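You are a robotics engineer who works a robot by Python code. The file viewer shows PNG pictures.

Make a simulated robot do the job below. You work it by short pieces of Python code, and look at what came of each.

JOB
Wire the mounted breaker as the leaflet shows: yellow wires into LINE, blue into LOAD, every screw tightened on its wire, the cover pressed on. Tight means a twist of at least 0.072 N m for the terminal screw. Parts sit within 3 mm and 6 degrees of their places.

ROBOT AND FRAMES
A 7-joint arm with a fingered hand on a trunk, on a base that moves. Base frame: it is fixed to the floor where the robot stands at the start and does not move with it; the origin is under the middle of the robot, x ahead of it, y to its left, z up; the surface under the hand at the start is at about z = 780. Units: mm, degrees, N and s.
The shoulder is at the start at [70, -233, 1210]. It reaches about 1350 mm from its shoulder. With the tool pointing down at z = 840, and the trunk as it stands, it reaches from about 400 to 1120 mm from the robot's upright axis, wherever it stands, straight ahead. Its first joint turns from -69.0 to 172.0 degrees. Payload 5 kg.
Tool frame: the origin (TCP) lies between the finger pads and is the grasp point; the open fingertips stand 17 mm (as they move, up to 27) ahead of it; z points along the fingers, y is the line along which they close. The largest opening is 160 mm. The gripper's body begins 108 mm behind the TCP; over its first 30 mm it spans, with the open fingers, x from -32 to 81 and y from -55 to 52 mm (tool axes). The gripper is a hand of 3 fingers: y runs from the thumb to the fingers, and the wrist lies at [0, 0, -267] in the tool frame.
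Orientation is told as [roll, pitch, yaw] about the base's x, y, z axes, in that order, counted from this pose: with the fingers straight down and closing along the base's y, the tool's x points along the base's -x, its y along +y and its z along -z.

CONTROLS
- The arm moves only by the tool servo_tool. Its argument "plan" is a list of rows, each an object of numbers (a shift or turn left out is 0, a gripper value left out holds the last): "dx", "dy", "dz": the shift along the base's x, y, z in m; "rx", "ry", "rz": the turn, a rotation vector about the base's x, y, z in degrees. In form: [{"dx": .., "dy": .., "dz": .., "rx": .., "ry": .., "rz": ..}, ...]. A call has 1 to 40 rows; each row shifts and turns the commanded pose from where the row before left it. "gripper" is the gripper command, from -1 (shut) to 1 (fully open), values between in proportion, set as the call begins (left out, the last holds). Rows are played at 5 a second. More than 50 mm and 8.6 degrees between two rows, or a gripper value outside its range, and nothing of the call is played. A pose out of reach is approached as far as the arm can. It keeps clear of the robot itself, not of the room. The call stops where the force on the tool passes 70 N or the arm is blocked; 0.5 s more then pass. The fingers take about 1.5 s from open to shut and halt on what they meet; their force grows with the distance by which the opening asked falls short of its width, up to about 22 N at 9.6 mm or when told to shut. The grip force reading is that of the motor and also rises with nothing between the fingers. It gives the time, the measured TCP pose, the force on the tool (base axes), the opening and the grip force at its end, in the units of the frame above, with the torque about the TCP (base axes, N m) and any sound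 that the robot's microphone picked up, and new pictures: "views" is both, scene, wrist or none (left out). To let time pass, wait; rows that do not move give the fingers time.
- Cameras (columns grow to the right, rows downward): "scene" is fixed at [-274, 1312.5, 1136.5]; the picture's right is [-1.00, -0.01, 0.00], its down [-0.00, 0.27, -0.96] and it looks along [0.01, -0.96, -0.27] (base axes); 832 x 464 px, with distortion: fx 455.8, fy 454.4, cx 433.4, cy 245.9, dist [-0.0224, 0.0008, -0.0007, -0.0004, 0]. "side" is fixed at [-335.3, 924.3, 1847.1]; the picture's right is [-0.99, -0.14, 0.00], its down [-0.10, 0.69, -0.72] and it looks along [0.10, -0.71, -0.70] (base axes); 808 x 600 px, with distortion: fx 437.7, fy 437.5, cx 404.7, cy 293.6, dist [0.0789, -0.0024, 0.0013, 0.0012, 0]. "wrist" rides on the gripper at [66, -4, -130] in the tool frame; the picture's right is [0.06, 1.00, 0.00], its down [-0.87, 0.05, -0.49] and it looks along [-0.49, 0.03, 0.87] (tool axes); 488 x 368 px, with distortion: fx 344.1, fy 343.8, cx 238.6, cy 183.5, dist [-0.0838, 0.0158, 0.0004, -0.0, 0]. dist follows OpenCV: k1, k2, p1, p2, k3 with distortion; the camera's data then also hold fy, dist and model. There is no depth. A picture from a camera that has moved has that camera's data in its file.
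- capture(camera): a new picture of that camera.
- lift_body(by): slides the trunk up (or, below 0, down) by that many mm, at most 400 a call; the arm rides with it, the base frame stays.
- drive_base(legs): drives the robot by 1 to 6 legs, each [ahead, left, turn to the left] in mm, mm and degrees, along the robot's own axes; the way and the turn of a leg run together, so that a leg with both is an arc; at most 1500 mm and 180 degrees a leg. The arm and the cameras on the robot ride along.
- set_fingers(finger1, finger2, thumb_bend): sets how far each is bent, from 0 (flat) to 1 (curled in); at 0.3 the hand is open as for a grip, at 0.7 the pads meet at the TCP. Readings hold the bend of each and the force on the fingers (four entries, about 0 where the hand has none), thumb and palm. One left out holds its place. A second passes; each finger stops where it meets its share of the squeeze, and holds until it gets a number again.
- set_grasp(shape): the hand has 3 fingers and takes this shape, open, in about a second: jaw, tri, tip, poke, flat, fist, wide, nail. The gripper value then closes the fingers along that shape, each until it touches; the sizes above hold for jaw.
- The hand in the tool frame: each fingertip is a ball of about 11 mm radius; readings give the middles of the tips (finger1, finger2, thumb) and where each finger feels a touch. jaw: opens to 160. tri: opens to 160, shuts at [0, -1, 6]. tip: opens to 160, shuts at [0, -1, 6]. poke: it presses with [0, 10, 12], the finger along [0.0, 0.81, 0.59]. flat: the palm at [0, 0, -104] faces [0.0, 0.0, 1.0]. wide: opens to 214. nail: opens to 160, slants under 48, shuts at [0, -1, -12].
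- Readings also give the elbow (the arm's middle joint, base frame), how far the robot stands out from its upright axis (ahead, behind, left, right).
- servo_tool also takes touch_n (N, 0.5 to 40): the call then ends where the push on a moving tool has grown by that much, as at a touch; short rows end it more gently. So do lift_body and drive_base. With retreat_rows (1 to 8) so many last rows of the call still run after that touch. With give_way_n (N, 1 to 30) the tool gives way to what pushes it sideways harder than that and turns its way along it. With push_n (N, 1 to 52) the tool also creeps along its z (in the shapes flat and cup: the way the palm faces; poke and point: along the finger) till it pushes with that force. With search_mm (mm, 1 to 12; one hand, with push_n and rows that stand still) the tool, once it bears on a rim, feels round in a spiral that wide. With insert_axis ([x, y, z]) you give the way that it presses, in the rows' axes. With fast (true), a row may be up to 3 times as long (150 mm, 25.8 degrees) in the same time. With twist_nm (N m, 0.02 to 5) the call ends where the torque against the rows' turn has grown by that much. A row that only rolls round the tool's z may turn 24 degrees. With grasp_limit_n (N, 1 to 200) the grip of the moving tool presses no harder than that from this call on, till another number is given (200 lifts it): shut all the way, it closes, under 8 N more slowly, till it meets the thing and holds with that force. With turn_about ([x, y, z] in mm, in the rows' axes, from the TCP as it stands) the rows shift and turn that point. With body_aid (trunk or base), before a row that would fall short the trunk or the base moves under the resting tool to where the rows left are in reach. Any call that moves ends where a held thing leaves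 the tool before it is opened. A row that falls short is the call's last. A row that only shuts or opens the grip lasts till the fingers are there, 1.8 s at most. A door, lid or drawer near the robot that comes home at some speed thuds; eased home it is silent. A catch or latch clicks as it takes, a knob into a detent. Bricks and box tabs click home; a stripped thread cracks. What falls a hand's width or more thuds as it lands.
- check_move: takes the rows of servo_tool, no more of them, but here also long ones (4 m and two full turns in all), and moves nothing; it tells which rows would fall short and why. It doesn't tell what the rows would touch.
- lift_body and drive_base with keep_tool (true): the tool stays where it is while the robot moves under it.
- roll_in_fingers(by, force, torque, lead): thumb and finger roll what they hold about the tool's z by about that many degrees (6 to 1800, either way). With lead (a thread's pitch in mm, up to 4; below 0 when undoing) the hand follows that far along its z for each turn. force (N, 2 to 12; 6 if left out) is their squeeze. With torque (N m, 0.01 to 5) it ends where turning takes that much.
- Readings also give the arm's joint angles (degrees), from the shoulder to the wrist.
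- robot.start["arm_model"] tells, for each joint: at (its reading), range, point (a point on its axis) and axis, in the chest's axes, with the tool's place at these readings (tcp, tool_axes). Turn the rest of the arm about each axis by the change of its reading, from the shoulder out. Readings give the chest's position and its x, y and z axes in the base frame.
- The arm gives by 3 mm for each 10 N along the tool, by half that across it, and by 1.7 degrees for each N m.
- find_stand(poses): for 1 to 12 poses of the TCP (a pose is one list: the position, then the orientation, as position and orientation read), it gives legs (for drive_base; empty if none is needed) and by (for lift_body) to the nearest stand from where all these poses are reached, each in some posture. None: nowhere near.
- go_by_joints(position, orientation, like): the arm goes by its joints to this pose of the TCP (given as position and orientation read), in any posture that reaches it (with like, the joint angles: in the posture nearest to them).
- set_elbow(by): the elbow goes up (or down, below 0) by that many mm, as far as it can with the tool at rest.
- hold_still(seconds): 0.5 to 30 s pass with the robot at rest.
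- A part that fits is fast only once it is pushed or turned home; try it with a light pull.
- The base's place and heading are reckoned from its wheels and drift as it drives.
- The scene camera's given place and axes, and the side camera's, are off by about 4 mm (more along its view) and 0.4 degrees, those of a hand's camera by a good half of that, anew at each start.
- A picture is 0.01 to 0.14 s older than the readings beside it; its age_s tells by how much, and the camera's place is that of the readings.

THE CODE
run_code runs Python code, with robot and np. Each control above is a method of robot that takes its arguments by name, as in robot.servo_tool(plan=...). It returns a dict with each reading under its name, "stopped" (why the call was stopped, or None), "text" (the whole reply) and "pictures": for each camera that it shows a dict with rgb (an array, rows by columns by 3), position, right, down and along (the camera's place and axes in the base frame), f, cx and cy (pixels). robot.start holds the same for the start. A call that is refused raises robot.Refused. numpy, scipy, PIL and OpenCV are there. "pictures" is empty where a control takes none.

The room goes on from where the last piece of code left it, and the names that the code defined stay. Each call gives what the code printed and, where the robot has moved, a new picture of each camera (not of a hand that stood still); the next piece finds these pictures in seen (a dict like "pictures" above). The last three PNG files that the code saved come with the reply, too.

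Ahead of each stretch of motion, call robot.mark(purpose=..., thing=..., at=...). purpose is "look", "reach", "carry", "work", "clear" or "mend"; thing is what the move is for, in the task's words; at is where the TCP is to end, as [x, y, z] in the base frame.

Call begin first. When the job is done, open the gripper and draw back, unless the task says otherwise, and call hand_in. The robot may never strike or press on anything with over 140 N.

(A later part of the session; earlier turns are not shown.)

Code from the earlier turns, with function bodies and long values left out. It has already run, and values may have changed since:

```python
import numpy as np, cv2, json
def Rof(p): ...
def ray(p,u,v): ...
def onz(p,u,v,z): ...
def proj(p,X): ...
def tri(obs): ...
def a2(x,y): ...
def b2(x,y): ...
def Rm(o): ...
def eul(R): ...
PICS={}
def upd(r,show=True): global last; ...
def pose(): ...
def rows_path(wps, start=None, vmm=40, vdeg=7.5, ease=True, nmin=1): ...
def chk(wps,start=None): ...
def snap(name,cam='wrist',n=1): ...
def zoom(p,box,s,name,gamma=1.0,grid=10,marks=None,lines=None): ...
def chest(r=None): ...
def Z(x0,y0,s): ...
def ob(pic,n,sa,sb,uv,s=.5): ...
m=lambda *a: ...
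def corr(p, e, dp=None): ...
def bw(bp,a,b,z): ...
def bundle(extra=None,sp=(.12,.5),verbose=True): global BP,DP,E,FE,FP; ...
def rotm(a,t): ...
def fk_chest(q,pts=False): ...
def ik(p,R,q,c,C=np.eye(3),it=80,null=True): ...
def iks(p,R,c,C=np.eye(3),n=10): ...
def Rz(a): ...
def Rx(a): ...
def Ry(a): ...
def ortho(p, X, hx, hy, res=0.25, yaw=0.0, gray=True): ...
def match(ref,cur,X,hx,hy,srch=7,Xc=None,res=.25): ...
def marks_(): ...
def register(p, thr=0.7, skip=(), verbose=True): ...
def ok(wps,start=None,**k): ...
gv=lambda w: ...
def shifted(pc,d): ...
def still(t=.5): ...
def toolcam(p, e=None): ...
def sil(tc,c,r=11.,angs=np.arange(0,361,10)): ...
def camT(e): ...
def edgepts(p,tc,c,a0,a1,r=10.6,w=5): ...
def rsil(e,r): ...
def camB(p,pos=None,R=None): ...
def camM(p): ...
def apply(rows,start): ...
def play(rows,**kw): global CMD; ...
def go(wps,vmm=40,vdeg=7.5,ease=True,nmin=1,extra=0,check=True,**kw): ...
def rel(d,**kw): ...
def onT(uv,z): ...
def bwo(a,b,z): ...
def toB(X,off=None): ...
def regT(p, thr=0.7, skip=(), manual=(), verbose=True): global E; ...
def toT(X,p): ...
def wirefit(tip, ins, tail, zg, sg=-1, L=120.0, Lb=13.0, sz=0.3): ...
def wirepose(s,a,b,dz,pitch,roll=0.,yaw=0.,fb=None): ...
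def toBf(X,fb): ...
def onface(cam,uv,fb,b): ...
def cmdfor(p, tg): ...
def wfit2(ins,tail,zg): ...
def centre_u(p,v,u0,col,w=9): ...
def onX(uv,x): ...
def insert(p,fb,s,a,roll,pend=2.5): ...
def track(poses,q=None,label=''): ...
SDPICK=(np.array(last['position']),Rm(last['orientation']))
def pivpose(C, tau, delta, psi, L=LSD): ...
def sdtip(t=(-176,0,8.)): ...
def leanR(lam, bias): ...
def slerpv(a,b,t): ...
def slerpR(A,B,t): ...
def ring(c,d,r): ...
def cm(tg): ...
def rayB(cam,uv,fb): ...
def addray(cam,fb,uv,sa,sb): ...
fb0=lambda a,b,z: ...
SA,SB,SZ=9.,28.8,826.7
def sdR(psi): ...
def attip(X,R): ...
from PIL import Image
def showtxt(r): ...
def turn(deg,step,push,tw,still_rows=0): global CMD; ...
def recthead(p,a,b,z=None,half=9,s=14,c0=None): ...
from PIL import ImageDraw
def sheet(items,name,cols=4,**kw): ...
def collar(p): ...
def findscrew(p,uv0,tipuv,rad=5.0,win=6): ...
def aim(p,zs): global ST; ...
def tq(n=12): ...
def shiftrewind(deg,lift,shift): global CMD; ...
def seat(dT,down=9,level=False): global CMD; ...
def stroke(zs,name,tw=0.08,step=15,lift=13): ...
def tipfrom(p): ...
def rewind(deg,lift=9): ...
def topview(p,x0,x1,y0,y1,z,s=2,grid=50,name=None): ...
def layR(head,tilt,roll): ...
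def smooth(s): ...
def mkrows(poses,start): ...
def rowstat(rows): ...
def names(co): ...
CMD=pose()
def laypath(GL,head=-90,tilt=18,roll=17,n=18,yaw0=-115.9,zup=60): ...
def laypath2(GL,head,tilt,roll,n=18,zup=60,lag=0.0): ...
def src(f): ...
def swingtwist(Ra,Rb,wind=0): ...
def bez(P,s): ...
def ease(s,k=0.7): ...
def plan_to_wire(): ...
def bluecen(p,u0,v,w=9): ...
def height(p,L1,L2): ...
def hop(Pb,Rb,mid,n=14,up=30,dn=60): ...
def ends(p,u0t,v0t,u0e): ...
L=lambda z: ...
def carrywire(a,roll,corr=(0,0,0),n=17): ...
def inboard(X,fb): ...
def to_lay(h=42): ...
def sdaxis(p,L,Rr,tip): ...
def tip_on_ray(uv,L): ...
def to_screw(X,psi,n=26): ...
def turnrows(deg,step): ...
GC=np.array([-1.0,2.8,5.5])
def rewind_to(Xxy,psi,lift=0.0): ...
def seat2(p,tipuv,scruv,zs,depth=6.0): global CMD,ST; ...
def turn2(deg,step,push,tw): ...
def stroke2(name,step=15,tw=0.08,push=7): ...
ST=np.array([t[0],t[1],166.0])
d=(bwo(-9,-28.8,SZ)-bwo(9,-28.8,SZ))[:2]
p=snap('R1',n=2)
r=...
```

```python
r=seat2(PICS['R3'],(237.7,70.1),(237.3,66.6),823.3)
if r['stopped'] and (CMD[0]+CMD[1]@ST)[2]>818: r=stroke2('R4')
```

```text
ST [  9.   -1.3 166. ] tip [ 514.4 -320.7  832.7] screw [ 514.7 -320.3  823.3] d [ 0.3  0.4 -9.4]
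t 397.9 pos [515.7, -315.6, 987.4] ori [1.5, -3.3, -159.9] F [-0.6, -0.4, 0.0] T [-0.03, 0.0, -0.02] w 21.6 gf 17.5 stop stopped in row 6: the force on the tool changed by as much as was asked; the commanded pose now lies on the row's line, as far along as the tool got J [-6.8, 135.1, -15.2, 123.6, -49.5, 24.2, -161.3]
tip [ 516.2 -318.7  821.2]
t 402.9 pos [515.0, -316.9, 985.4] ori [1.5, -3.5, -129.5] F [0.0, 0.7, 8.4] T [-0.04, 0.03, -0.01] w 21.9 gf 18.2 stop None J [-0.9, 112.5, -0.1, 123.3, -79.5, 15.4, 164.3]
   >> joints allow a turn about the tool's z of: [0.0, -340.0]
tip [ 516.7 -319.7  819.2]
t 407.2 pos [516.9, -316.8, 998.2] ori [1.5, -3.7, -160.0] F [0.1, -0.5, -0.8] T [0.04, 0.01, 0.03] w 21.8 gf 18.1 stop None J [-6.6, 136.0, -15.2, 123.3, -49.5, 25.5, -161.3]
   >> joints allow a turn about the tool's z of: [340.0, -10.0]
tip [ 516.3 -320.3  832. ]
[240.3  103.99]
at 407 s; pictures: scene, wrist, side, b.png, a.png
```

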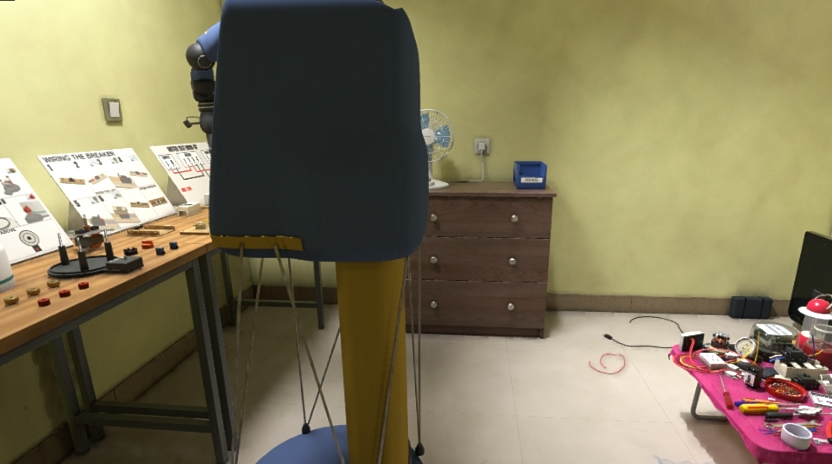

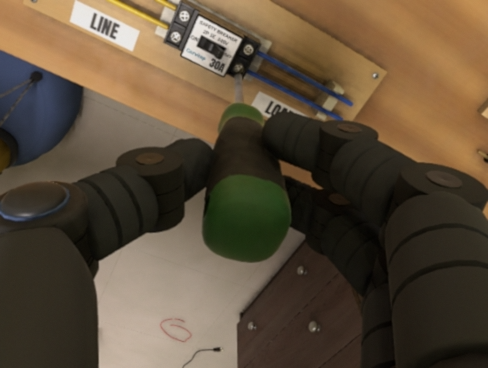

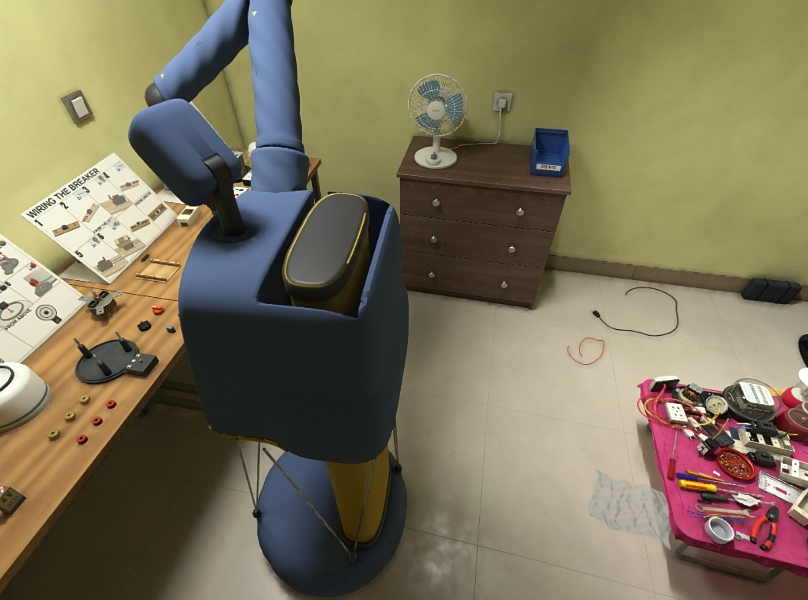

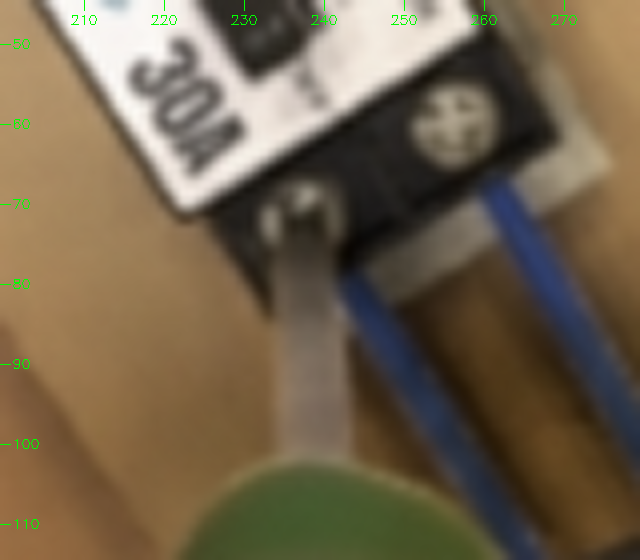

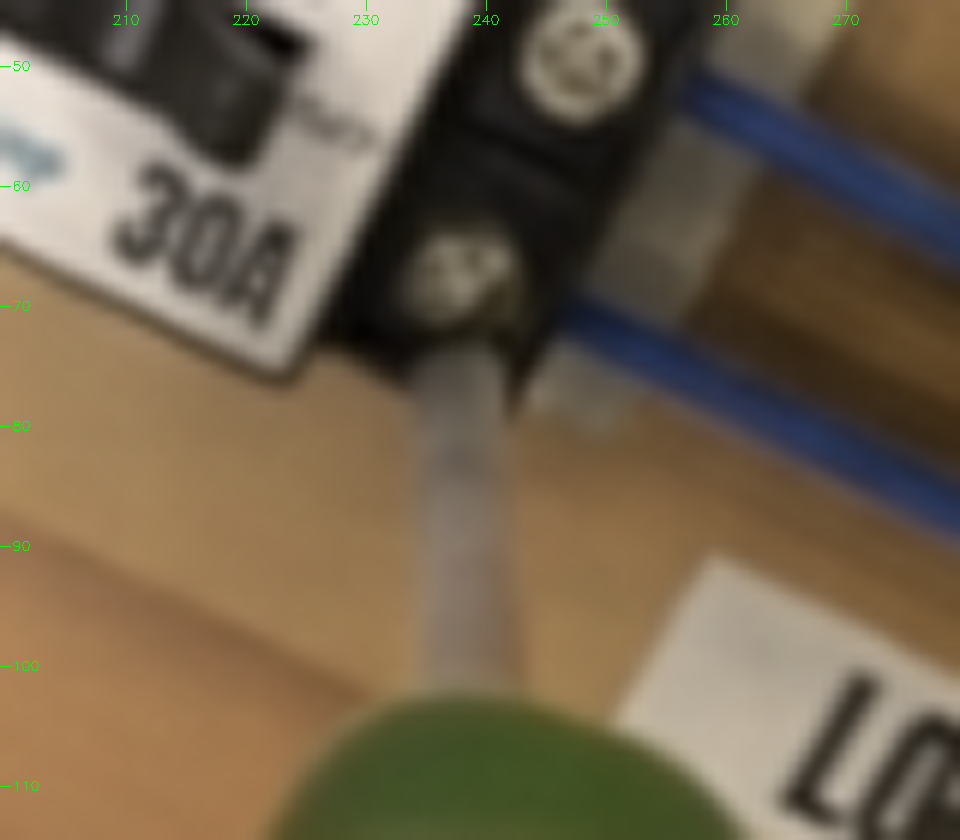

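```python
r=seat2(PICS['R4'],(237.7,71.6),(238.1,68.2),822.6)
if r['stopped'] and (CMD[0]+CMD[1]@ST)[2]>817: r=stroke2('R5',step=11,push=8)
```

```text
ST [  7.8  -1.2 166. ] tip [ 515.2 -320.8  832.1] screw [ 515.6 -321.2  822.6] d [ 0.4 -0.4 -9.5]
t 408.9 pos [515.0, -315.8, 987.0] ori [1.6, -3.2, -160.2] F [-0.5, 0.1, -0.6] T [-0.01, -0.02, -0.02] w 21.8 gf 18.6 stop stopped in row 6: the force on the tool changed by as much as was asked; the commanded pose now lies on the row's line, as far along as the tool got J [-6.6, 135.1, -15.7, 123.8, -49.1, 24.0, -161.0]
tip [ 514.8 -319.6  820.9]
t 415.5 pos [512.0, -319.3, 985.6] ori [1.6, -2.7, -116.5] F [0.4, -0.9, -0.1] T [-0.02, -0.03, -0.02] w 21.7 gf 18.4 stop stopped in row 30: the torque grew by the amount asked; the commanded pose is now the measured one J [2.2, 112.1, -2.8, 124.1, -78.8, 14.8, 151.2]
   >> joints allow a turn about the tool's z of: [20.0, -330.0]
   >> stopped in row 30: the torque grew by the amount asked; the commanded pose is now the measured one
tip [ 515.1 -320.9  819.4]
at 415 s; pictures: scene, wrist, side, b.png
```

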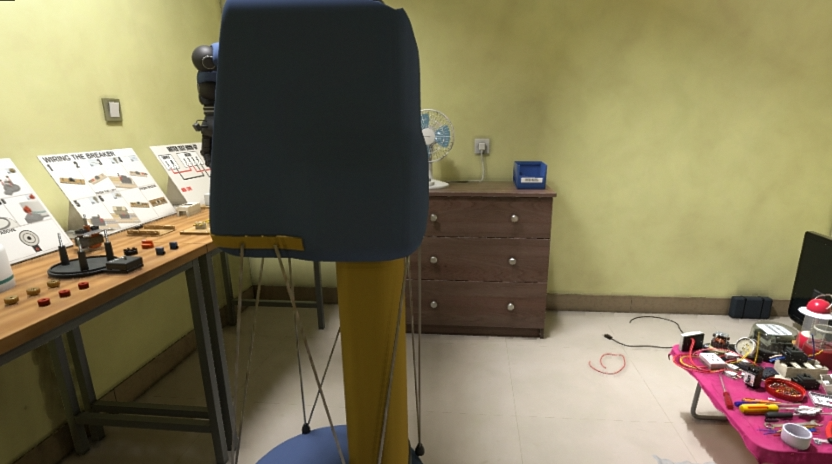

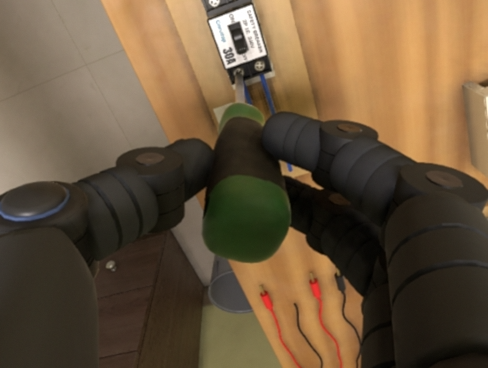

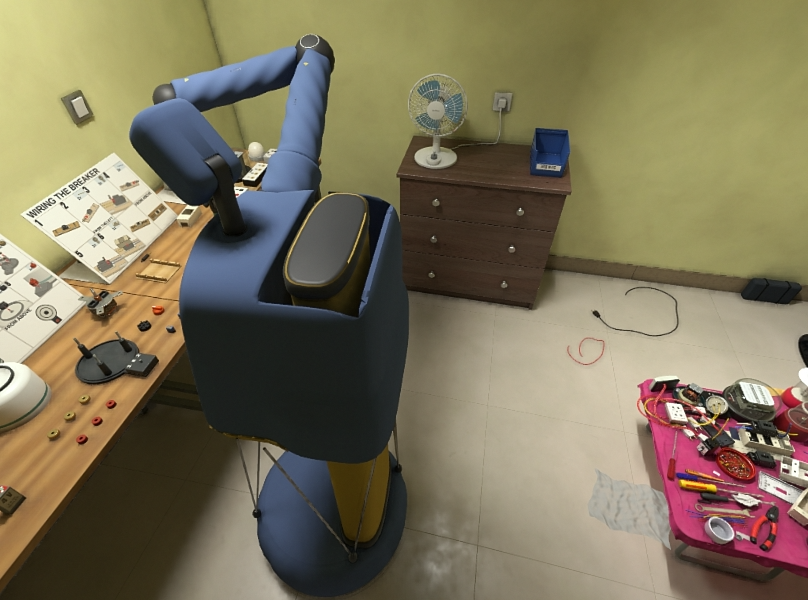

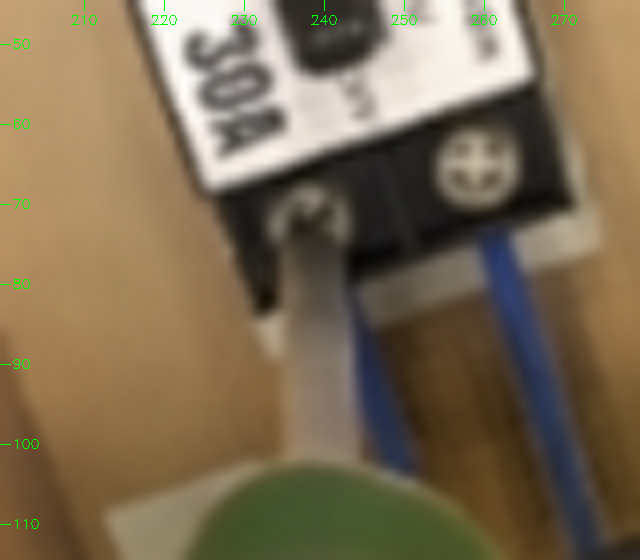

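```python
t=onT((238.3,72.3),163.5); ST=np.array([t[0],t[1],166.0])
r=turn(17,3,9,0.14)
for i in range(2):
    r=robot.hold_still(seconds=0.5); upd(r); showtxt(r); print(r['finger forces'])
```

```text
t 416.8 pos [512.3, -319.3, 985.6] ori [1.7, -2.8, -123.0] F [0.1, 0.6, 0.8] T [0.05, 0.0, 0.06] w 21.7 gf 17.4 stop stopped in row 4: the torque grew by the amount asked; the commanded pose is now the measured one J [1.7, 112.0, -2.2, 123.9, -79.2, 15.0, 157.7]
   >> joints allow a turn about the tool's z of: [10.0, -330.0]
   >> stopped in row 4: the torque grew by the amount asked; the commanded pose is now the measured one
tip [ 515.6 -322.1  819.5]
t 417.3 pos [512.3, -319.2, 985.6] ori [1.7, -2.8, -123.0] F [-0.5, 0.2, -0.1] T [-0.01, 0.01, 0.1] w 21.7 gf 18.2 stop None J [1.7, 112.0, -2.2, 123.9, -79.2, 15.0, 157.7]
   >> mean force: [-0.27, -0.01, 0.48]
[8.4, 10.2, 0.1, 0.0, 15.9, 0.1]
t 417.8 pos [512.3, -319.2, 985.6] ori [1.7, -2.8, -123.1] F [0.6, -0.1, 0.1] T [0.0, -0.01, 0.08] w 21.7 gf 18.1 stop None J [1.7, 112.0, -2.2, 123.9, -79.2, 15.0, 157.7]
   >> mean force: [0.12, -0.05, 0.46]
[8.5, 10.2, 0.1, 0.0, 15.9, 0.1]
at 418 s; pictures: scene, wrist, side
```

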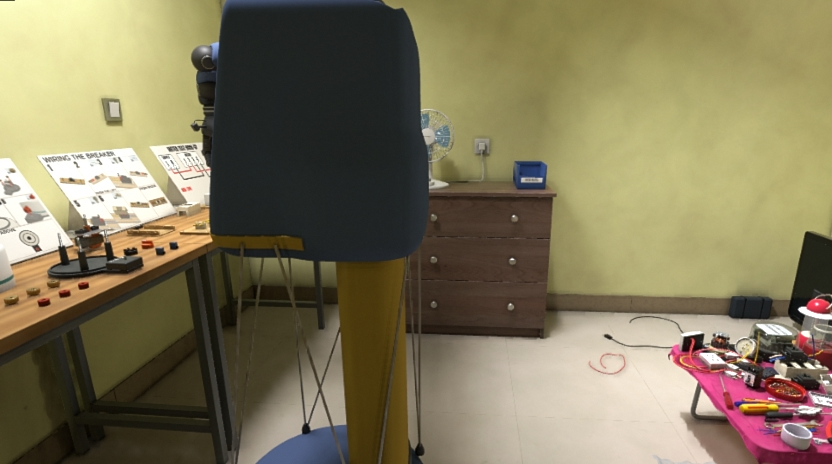

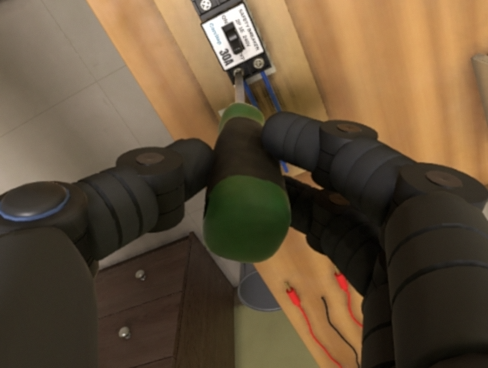

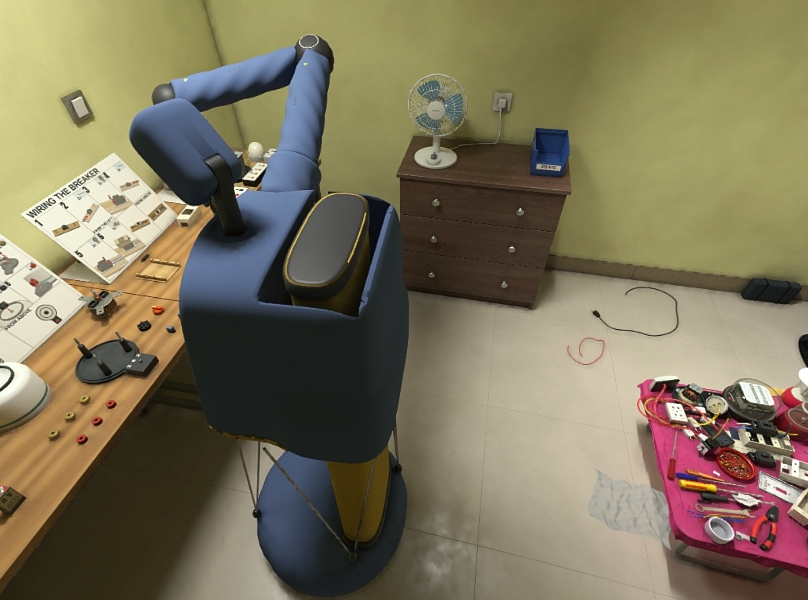

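```python
r=turn(5,1.7,9,None)
for i in range(2):
    r=robot.hold_still(seconds=0.5); upd(r); showtxt(r); print(r['finger forces'])
p=snap('R6',n=2)
print(SDPICK)
topview(PICS['D1'],560,820,-640,-280,782.3,s=2.5,name='a.png')
```

```text
t 418.7 pos [512.2, -319.1, 985.2] ori [1.7, -2.6, -127.7] F [0.6, 0.6, 8.0] T [-0.02, -0.02, 0.18] w 21.8 gf 18.1 stop None J [1.3, 111.8, -1.9, 123.7, -79.4, 15.0, 162.2]
   >> joints allow a turn about the tool's z of: [10.0, -340.0]
tip [ 515.6 -321.7  819.1]
t 419.2 pos [512.3, -319.2, 985.2] ori [1.7, -2.6, -127.7] F [-0.4, -0.2, 7.9] T [0.01, 0.01, 0.15] w 21.8 gf 18.2 stop None J [1.3, 111.8, -1.9, 123.7, -79.4, 15.0, 162.2]
   >> mean force: [-0.27, -0.09, 7.51]
[9.6, 10.4, 0.0, 0.0, 16.8, 0.0]
t 419.8 pos [512.3, -319.2, 985.2] ori [1.7, -2.6, -127.7] F [-0.4, -0.2, 7.8] T [0.01, -0.01, 0.21] w 21.8 gf 18.0 stop None J [1.3, 111.8, -1.9, 123.7, -79.4, 15.0, 162.2]
   >> mean force: [-0.29, 0.44, 7.61]
[9.5, 10.4, 0.0, 0.1, 16.9, 0.1]
(array([ 663.5, -485.4,  805.3]), array([[-0.05, -0.99,  0.12],
       [-1.  ,  0.04, -0.07],
       [ 0.06, -0.12, -0.99]]))
at 420 s; pictures: scene, wrist, side, a.png
```

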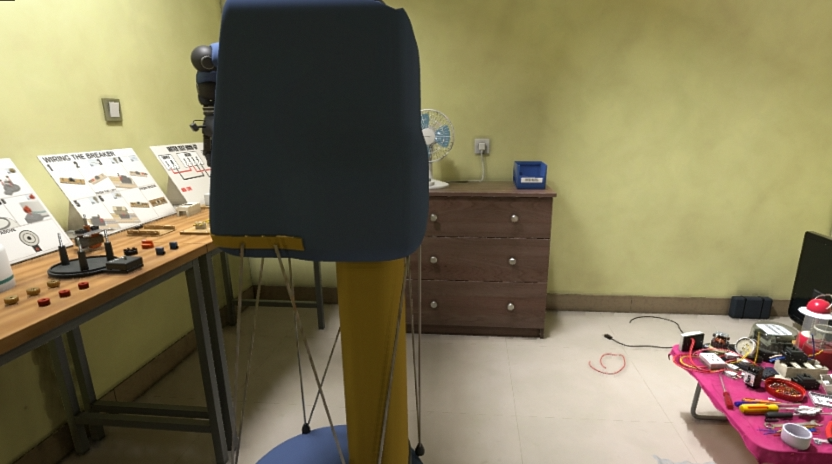

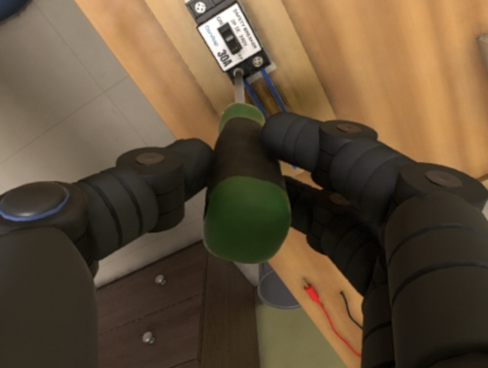

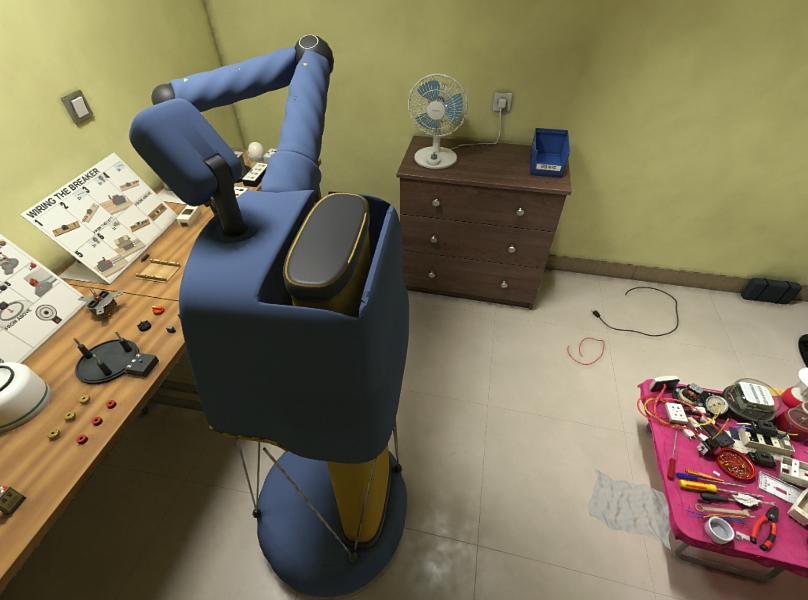

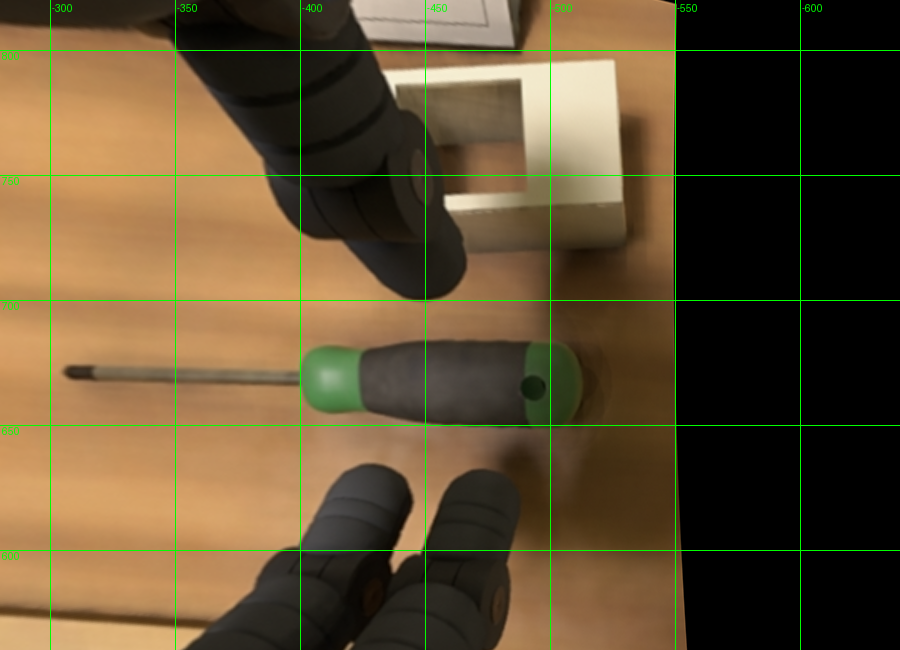

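```python
keys=['D2','D3','D4','D5','D6','D7','D8','D9','E1','E2','E3','E4','E5','E6','E7','E8','S1','sd7','P3','R6']
S_=Image.new('RGB',(300*5,300*4))
for i,k in enumerate(keys):
    im=(255*(PICS[k]['rgb'][30:330,95:395]/255.)**0.7).astype(np.uint8); I=Image.fromarray(im); ImageDraw.Draw(I).text((3,3),k,fill=(255,0,0))
    S_.paste(I,((i%5)*300,(i//5)*300))
S_.save('a.png')
```

```text
at 420 s; pictures: a.png
```

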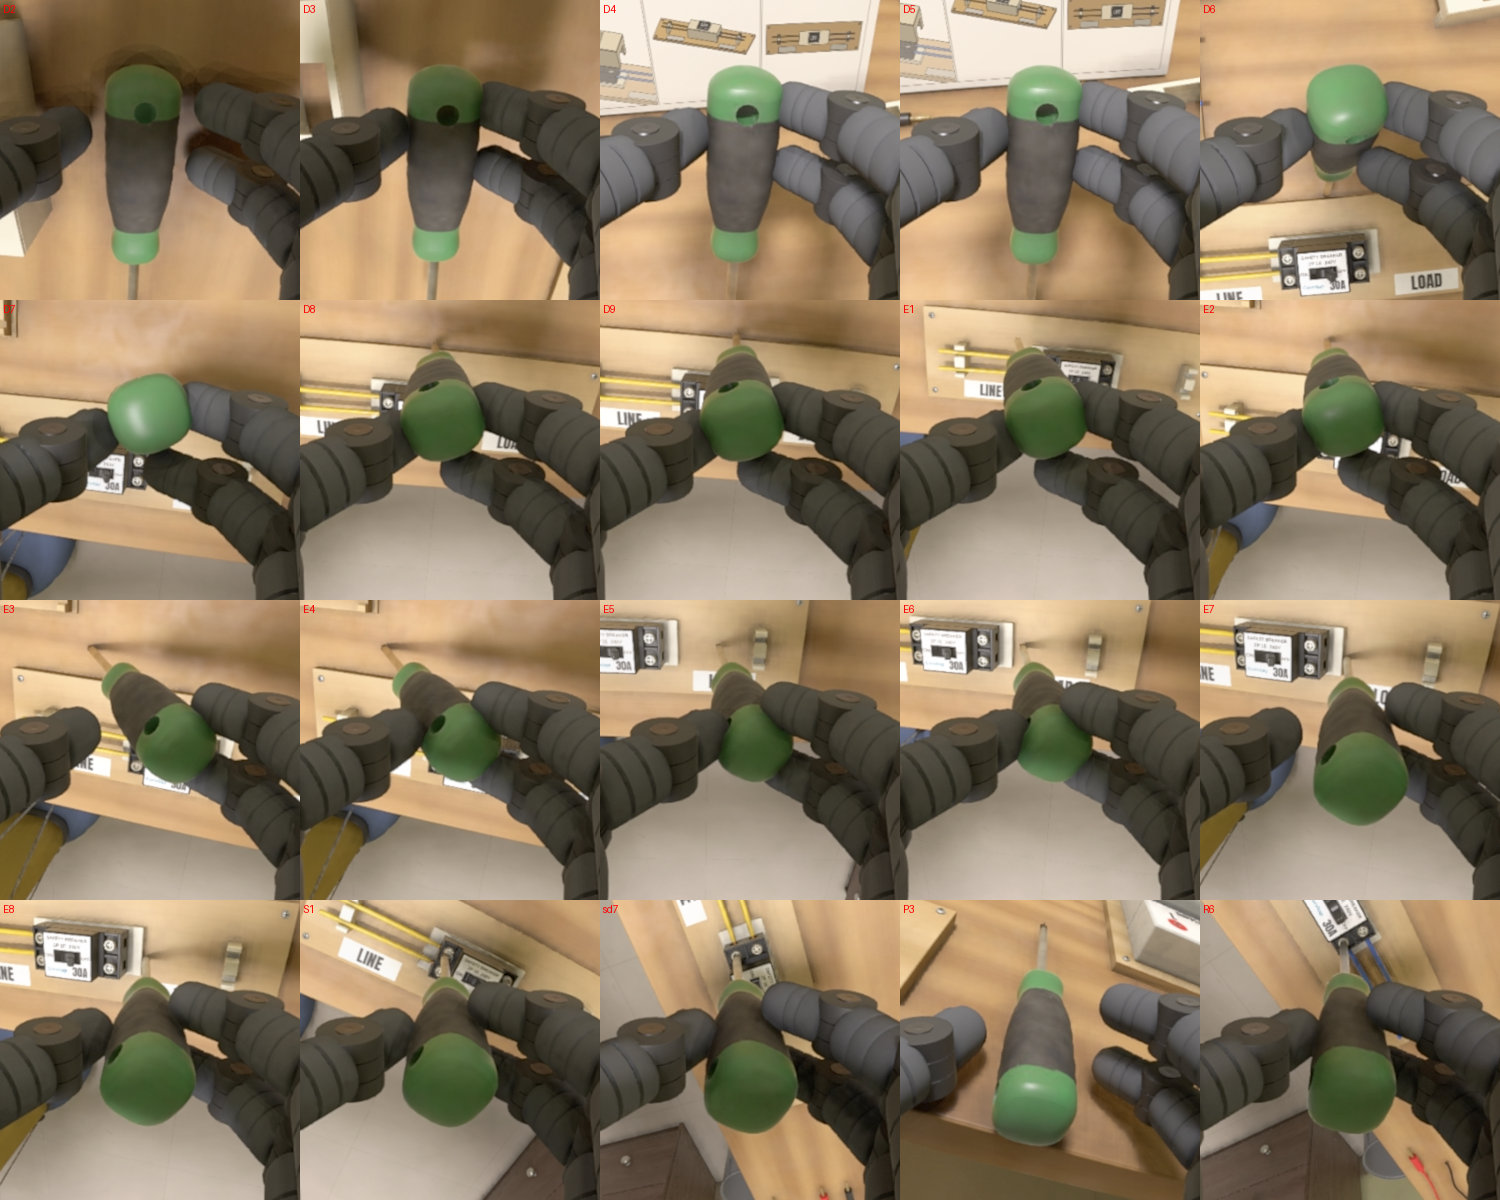

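```python
def backR(t=45,roll=12,head=88): return Rz(head)@Rx(-roll)@Ry(-(90-t))@Rm([0,0,180])
TIPEND=np.array([646.0,-306.0,785.0])
def plan_back():
    Pa,Ra=CMD; Rb=backR(); f,ang,tw=swingtwist(Ra,Rb); print(ang,tw)
    poses=[(Pa+[0,0,z],Ra) for z in (5,14,28,42)]
    T0=poses[-1][0]+Ra@ST; B=TIPEND+[0,0,14]; n=14
    for i in range(1,n+1):
        s=ease(i/n,0.6); R=f(smooth(s),smooth(s))
        tt=bez([T0,T0+[10,-15,40],[620,-330,900],B+[0,0,40],B],s)
        poses.append((tt-R@ST,R))
    return poses
CMD=pose()
poses=plan_back(); rows=mkrows(poses,CMD); print(rowstat(rows))
print([np.round(p_+R_@ST).tolist() for p_,R_ in poses]); 
Rb=backR(); print(np.round(Rb@(ST-GC)/161,3))
def arc(n=14):
    Rb=backR(); d0=Rb@(ST-GC); L=np.linalg.norm(d0); e0=np.arcsin(-d0[2]/L); h=d0[:2]/np.linalg.norm(d0[:2])
    h1=np.array([np.cos(np.radians(88)),np.sin(np.radians(88))])
    out=[]
    for i in range(1,n+1):
        s=i/n; e=e0+(np.arcsin(27/L)-e0)*s; hh=h+(h1-h)*s; hh/=np.linalg.norm(hh)
        g=TIPEND+L*np.array([-hh[0]*np.cos(e),-hh[1]*np.cos(e),np.sin(e)]); out.append((g-Rb@GC,Rb))
    return out
A_=arc(); allp=poses+A_+[(A_[-1][0]-[0,0,15],Rb)]
print(robot.check_move(plan=mkrows(allp,CMD))['text'])
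q=track(allp[3::4]+allp[-1:])
```

```text
49.306517288419805 -40.43162609333248
(np.float64(32.7), np.float64(10.6), 18)
[[516.0, -322.0, 824.0], [516.0, -322.0, 833.0], [516.0, -322.0, 847.0], [516.0, -322.0, 861.0], [517.0, -323.0, 866.0], [521.0, -325.0, 871.0], [527.0, -327.0, 877.0], [538.0, -329.0, 882.0], [555.0, -329.0, 886.0], [576.0, -327.0, 884.0], [598.0, -324.0, 876.0], [617.0, -319.0, 863.0], [631.0, -314.0, 848.0], [639.0, -310.0, 832.0], [643.0, -308.0, 820.0], [645.0, -307.0, 810.0], [646.0, -306.0, 804.0], [646.0, -306.0, 799.0]]
[ 0.14  0.74 -0.66]
every row is in reach
fingertips at the last pose, as now bent (base frame): [[655.0, -453.0, 808.0], [662.0, -475.0, 788.0], [619.0, -463.0, 791.0]]
 [ 512. -319. 1027.] [   2.   -3. -128.] [  2. 125.  -9. 124. -66.  23. 163.] 0.0 9
 [ 532. -340. 1048.] [  -0.    2. -124.] [  3. 126. -12. 118. -63.  29. 154.] 0.0 18
 [ 597. -405. 1004.] [   2.   30. -100.] [ -1. 117. -20.  97. -49.  52. 119.] 0.0 30
 [ 619. -427.  922.] [ 16.  43. -81.] [-13. 109. -17.  85. -37.  64. 105.] 0.0 38
 [ 620. -436.  885.] [ 17.  44. -80.] [-19. 107. -14.  83. -35.  64. 103.] 0.0 40
 [ 624. -450.  864.] [ 17.  44. -80.] [-26. 107. -11.  80. -33.  65. 103.] 0.0 40
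 [ 630. -461.  840.] [ 17.  44. -80.] [-33. 108.  -8.  78. -27.  66. 105.] 0.0 33
 [ 637. -467.  816.] [ 17.  44. -80.] [-39. 108.  -5.  75. -20.  67. 109.] 0.0 27
 [ 637. -467.  801.] [ 17.  44. -80.] [-42. 108.  -5.  75. -16.  67. 112.] 0.0 24
at 420 s; pictures: scene, wrist, side
```

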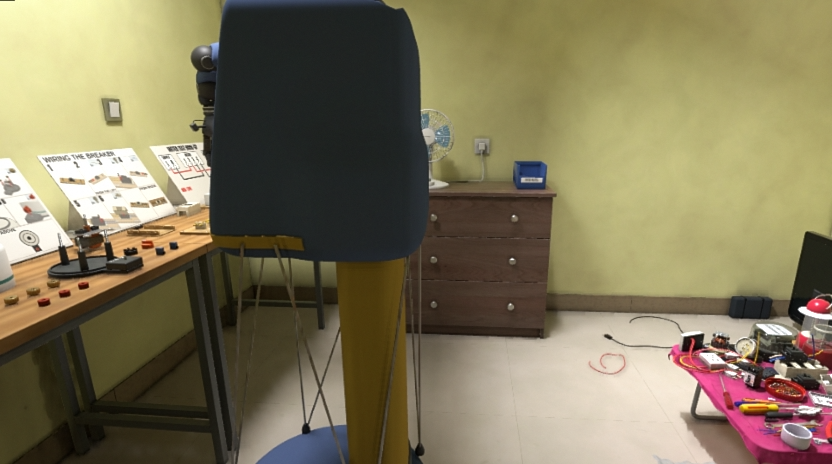

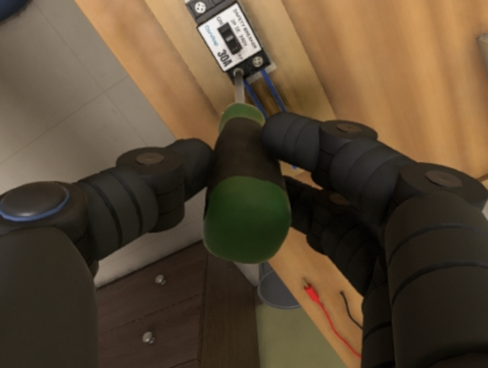

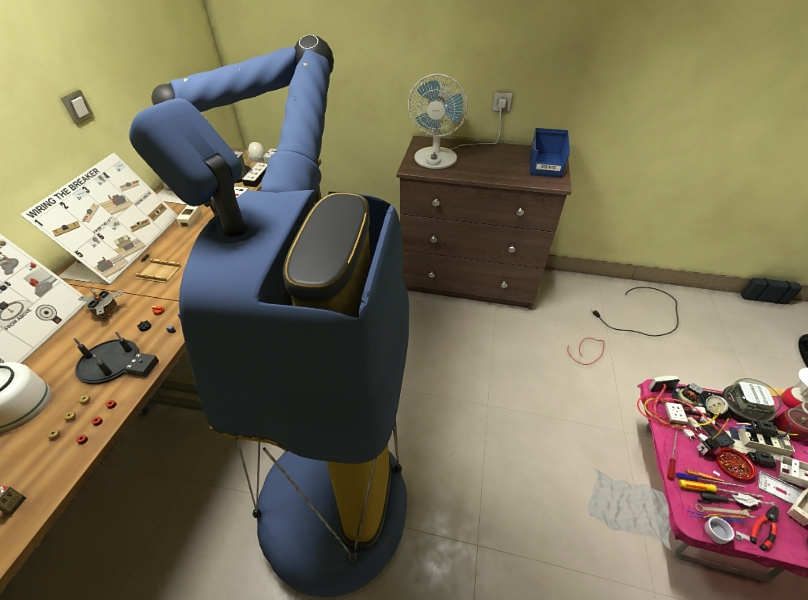

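```python
def plan_back(n=18):
    Pa,Ra=CMD; Rb=backR(); f,ang,tw=swingtwist(Ra,Rb)
    poses=[(Pa+[0,0,z],Ra) for z in (5,14,28,44)]
    T0=poses[-1][0]+Ra@ST; B=TIPEND+[0,0,10]
    for i in range(1,n+1):
        s=ease(i/n,0.6); R=f(smooth(s),smooth(s))
        tt=bez([T0,T0+[10,-15,40],[620,-330,900],B+[0,0,40],B],s)
        poses.append((tt-R@ST,R))
    return poses
poses=plan_back(); rows=mkrows(poses,CMD); print(rowstat(rows))
robot.mark(purpose='carry',thing='screwdriver, back to its place',at=[637,-467,803])
r=play(rows); print(r['elbow'],r['finger forces'])
p=snap('T0',n=2); Image.fromarray(p['rgb']).resize((976,736)).save('a.png')
```

```text
(np.float64(26.0), np.float64(8.3), 22)
t 424.6 pos [621.3, -427.4, 901.6] ori [16.0, 43.3, -81.1] F [-0.5, 0.8, -1.2] T [-0.04, -0.01, -0.05] w 20.9 gf 18.4 stop None J [-14.7, 104.3, -9.8, 83.7, -49.5, 59.9, 96.8]
   >> ['touch: [[9.8, 12.5, 5.7], [-12.5, 15.1, 4.7], [-0.6, -12.0, 4.3]]', "joints allow a turn about the tool's z of: [90.0, -340.0]"]
[163.6, -482.1, 1333.2] [7.9, 9.2, 0.1, 0.1, 14.9, 0.1]
at 425 s; pictures: scene, wrist, side, a.png
```

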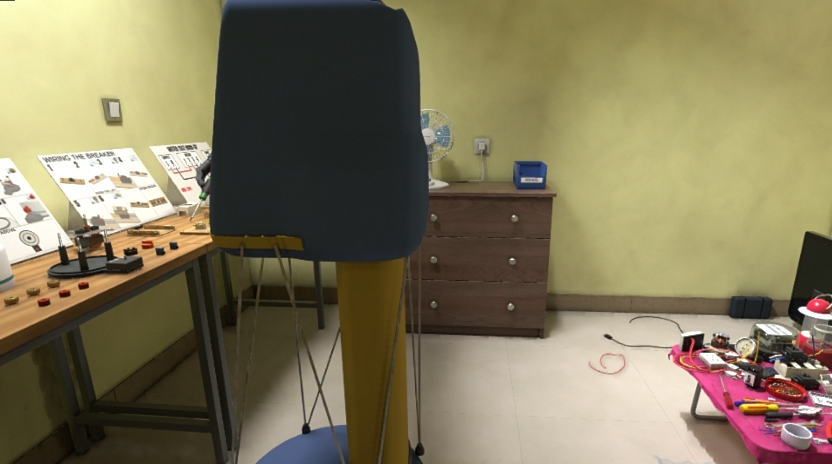

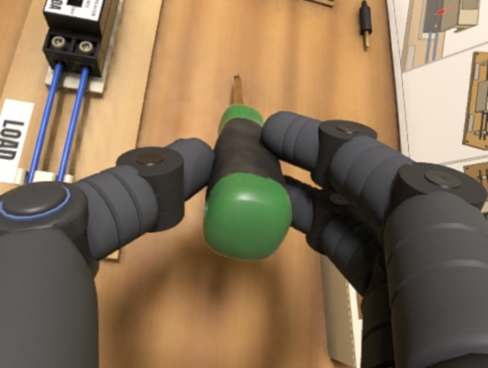

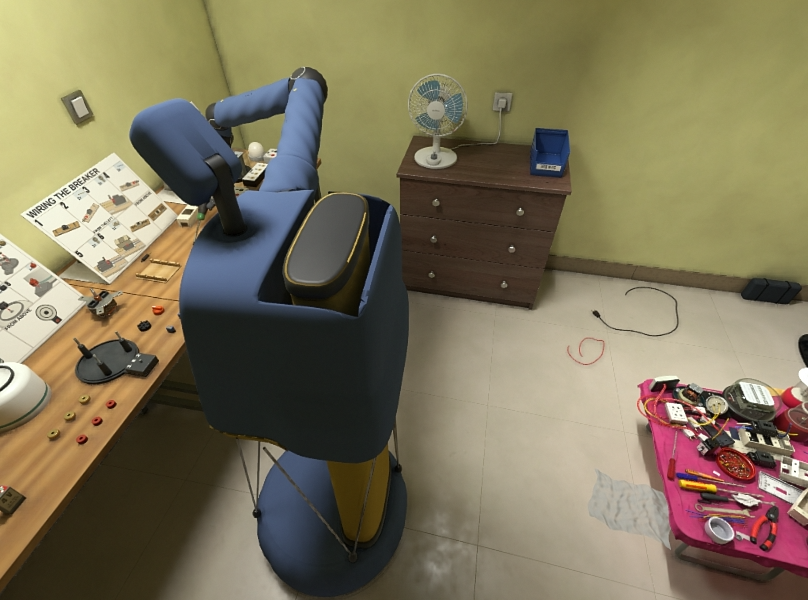

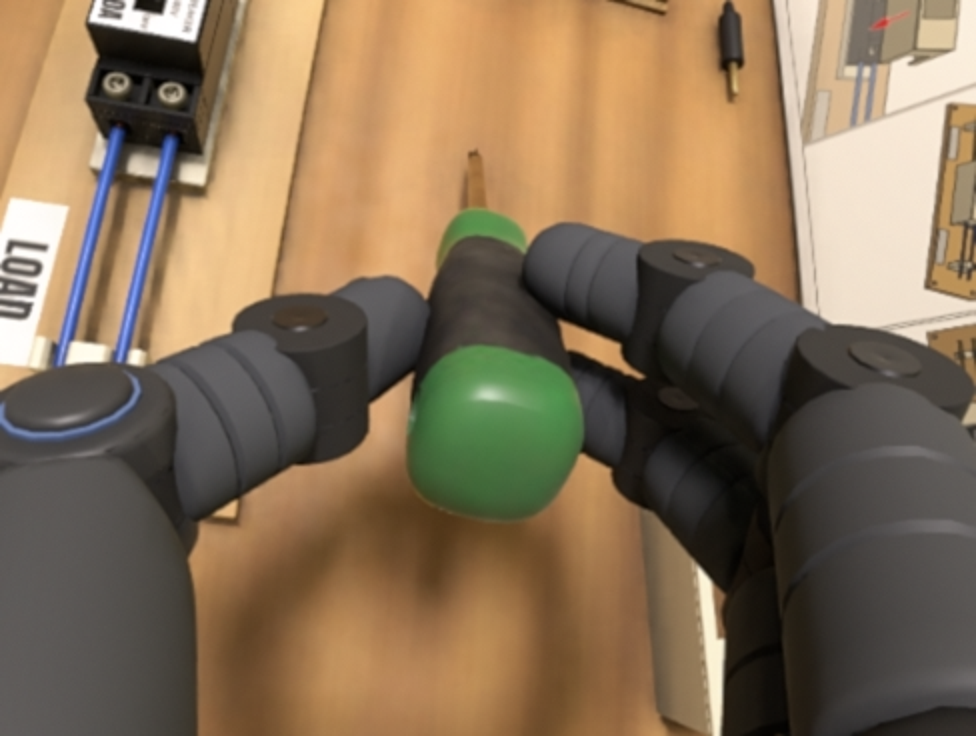

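```python
A_=arc(12); Rb=A_[-1][1]
poses=[(CMD[0]-[0,0,5],CMD[1]),(CMD[0]-[0,0,11],CMD[1])]+A_
rows=mkrows(poses,CMD); print(rowstat(rows),np.round(A_[-1][0]))
r=play(rows,grasp_limit_n=13); print(r['fingertips'],r['finger forces'],r['touch'])
p=snap('T1',n=2); Image.fromarray(p['rgb']).resize((976,736)).save('b.png')
Pm,Rm_=pose(); print([np.round(Pm+Rm_@np.array(f_),1) for f_ in r['fingertips']])
```

```text
(np.float64(7.6), np.float64(0.0), 14) [ 637. -467.  816.]
t 427.7 pos [637.3, -465.2, 811.0] ori [16.2, 44.6, -80.8] F [-0.8, 0.1, 1.6] T [0.31, -0.02, 0.08] w 21.2 gf 13.5 stop None J [-42.5, 105.3, 4.6, 73.9, -35.6, 65.6, 99.0]
   >> ['touch: [[11.5, 13.6, 8.0], [-11.7, 16.6, 5.0], [-1.5, -11.3, 5.7]]', "joints allow a turn about the tool's z of: [90.0, -350.0]"]
   (commanded pose taken from the reading; off by [-0.6 -2.2  4.9] )
[[14.9, 19.7, 5.0], [-15.3, 24.6, 7.0], [0.4, -20.8, 5.7]] [10.9, 8.1, 0.0, 0.0, 12.3, 0.1] [[11.5, 13.6, 8.0], [-11.7, 16.6, 5.0], [-1.5, -11.3, 5.7]]
[array([ 655.7, -452. ,  822. ]), array([ 664.3, -472. ,  800.4]), array([ 617.8, -460. ,  803.3])]
at 428 s; pictures: scene, wrist, side, b.png
```

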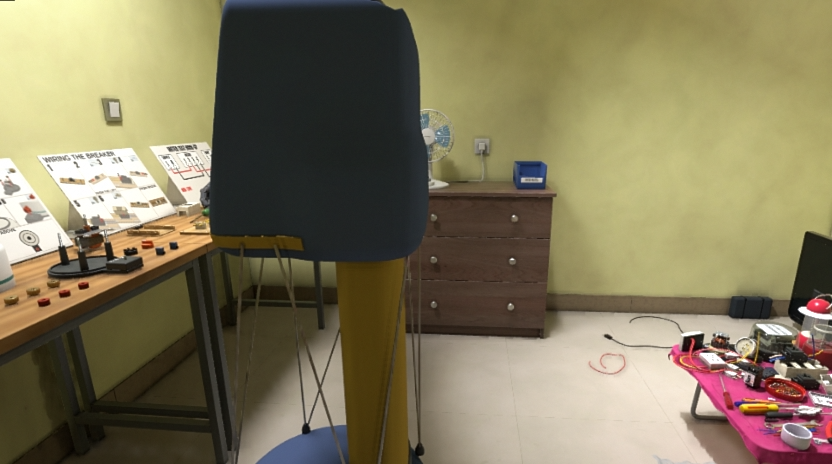

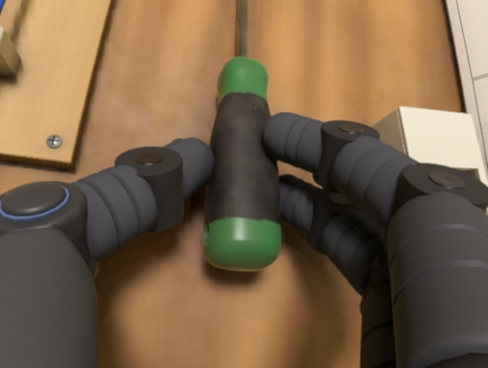

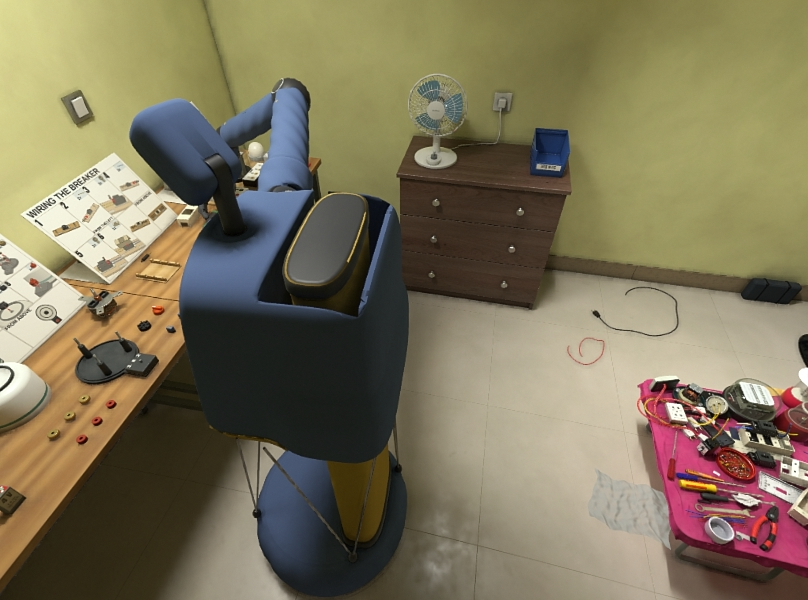

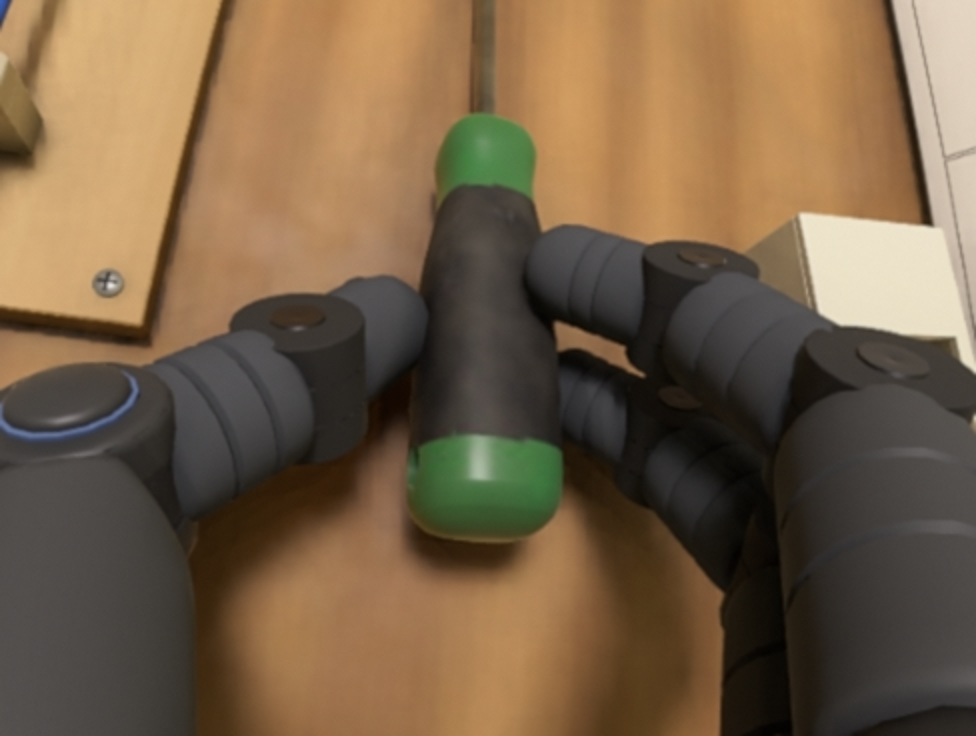

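```python
r=play([dict(dz=-0.003)]*4,touch_n=3); print(r['fingertips'],r['finger forces'],r['touch'])
Pm,Rm_=pose(); print([np.round(Pm+Rm_@np.array(f_),1) for f_ in r['fingertips']])
robot.mark(purpose='clear',thing='screwdriver',at=[637,-467,850])
r=play([dict(dz=0.0),dict(dz=0.001),dict(dz=0.001),dict(dz=0.0)],gripper=gv(46)); print(r['fingertips'],r['finger forces'])
p=snap('T2',n=2); Image.fromarray(p['rgb']).resize((976,736)).save('b.png')
```

```text
t 428.9 pos [636.6, -465.2, 806.5] ori [16.2, 44.4, -80.7] F [0.2, -0.5, 1.5] T [0.27, -0.02, 0.04] w 21.2 gf 12.9 stop stopped in row 4: the force on the tool changed by as much as was asked; the commanded pose now lies on the row's line, as far along as the tool got J [-43.2, 105.1, 5.1, 73.9, -35.1, 65.3, 99.1]
   >> ['touch: [[11.3, 13.4, 7.2], [-12.7, 17.0, 5.5], [-0.7, -12.2, 5.8]]', "joints allow a turn about the tool's z of: [90.0, -350.0]", "stopped in row 4: the force on the tool changed by as much as was asked; the commanded pose now lies on the row's line, as far along as the tool got"]
   (commanded pose taken from the reading; off by [ 0.7  0.  -7.5] )
[[14.9, 19.7, 5.0], [-15.3, 24.6, 7.0], [0.4, -20.8, 5.7]] [10.6, 8.7, 0.1, 0.0, 12.1, 0.0] [[11.3, 13.4, 7.2], [-12.7, 17.0, 5.5], [-0.7, -12.2, 5.8]]
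[array([ 655. , -451.9,  817.4]), array([ 663.6, -472. ,  795.9]), array([ 617.1, -460.1,  798.7])]
t 431.4 pos [637.7, -465.7, 809.5] ori [16.1, 43.9, -81.0] F [-0.3, 0.0, 0.1] T [-0.02, 0.0, 0.0] w 45.9 gf 0.0 stop None J [-42.4, 105.2, 4.6, 74.2, -35.6, 64.8, 98.9]
   >> ["joints allow a turn about the tool's z of: [90.0, -350.0]"]
[[15.1, 32.2, 5.9], [-15.1, 34.0, 6.0], [0.4, -35.4, 5.4]] [0.0, 0.1, 0.0, 0.0, 0.0, 0.1]
at 431 s; pictures: scene, wrist, side, b.png
```

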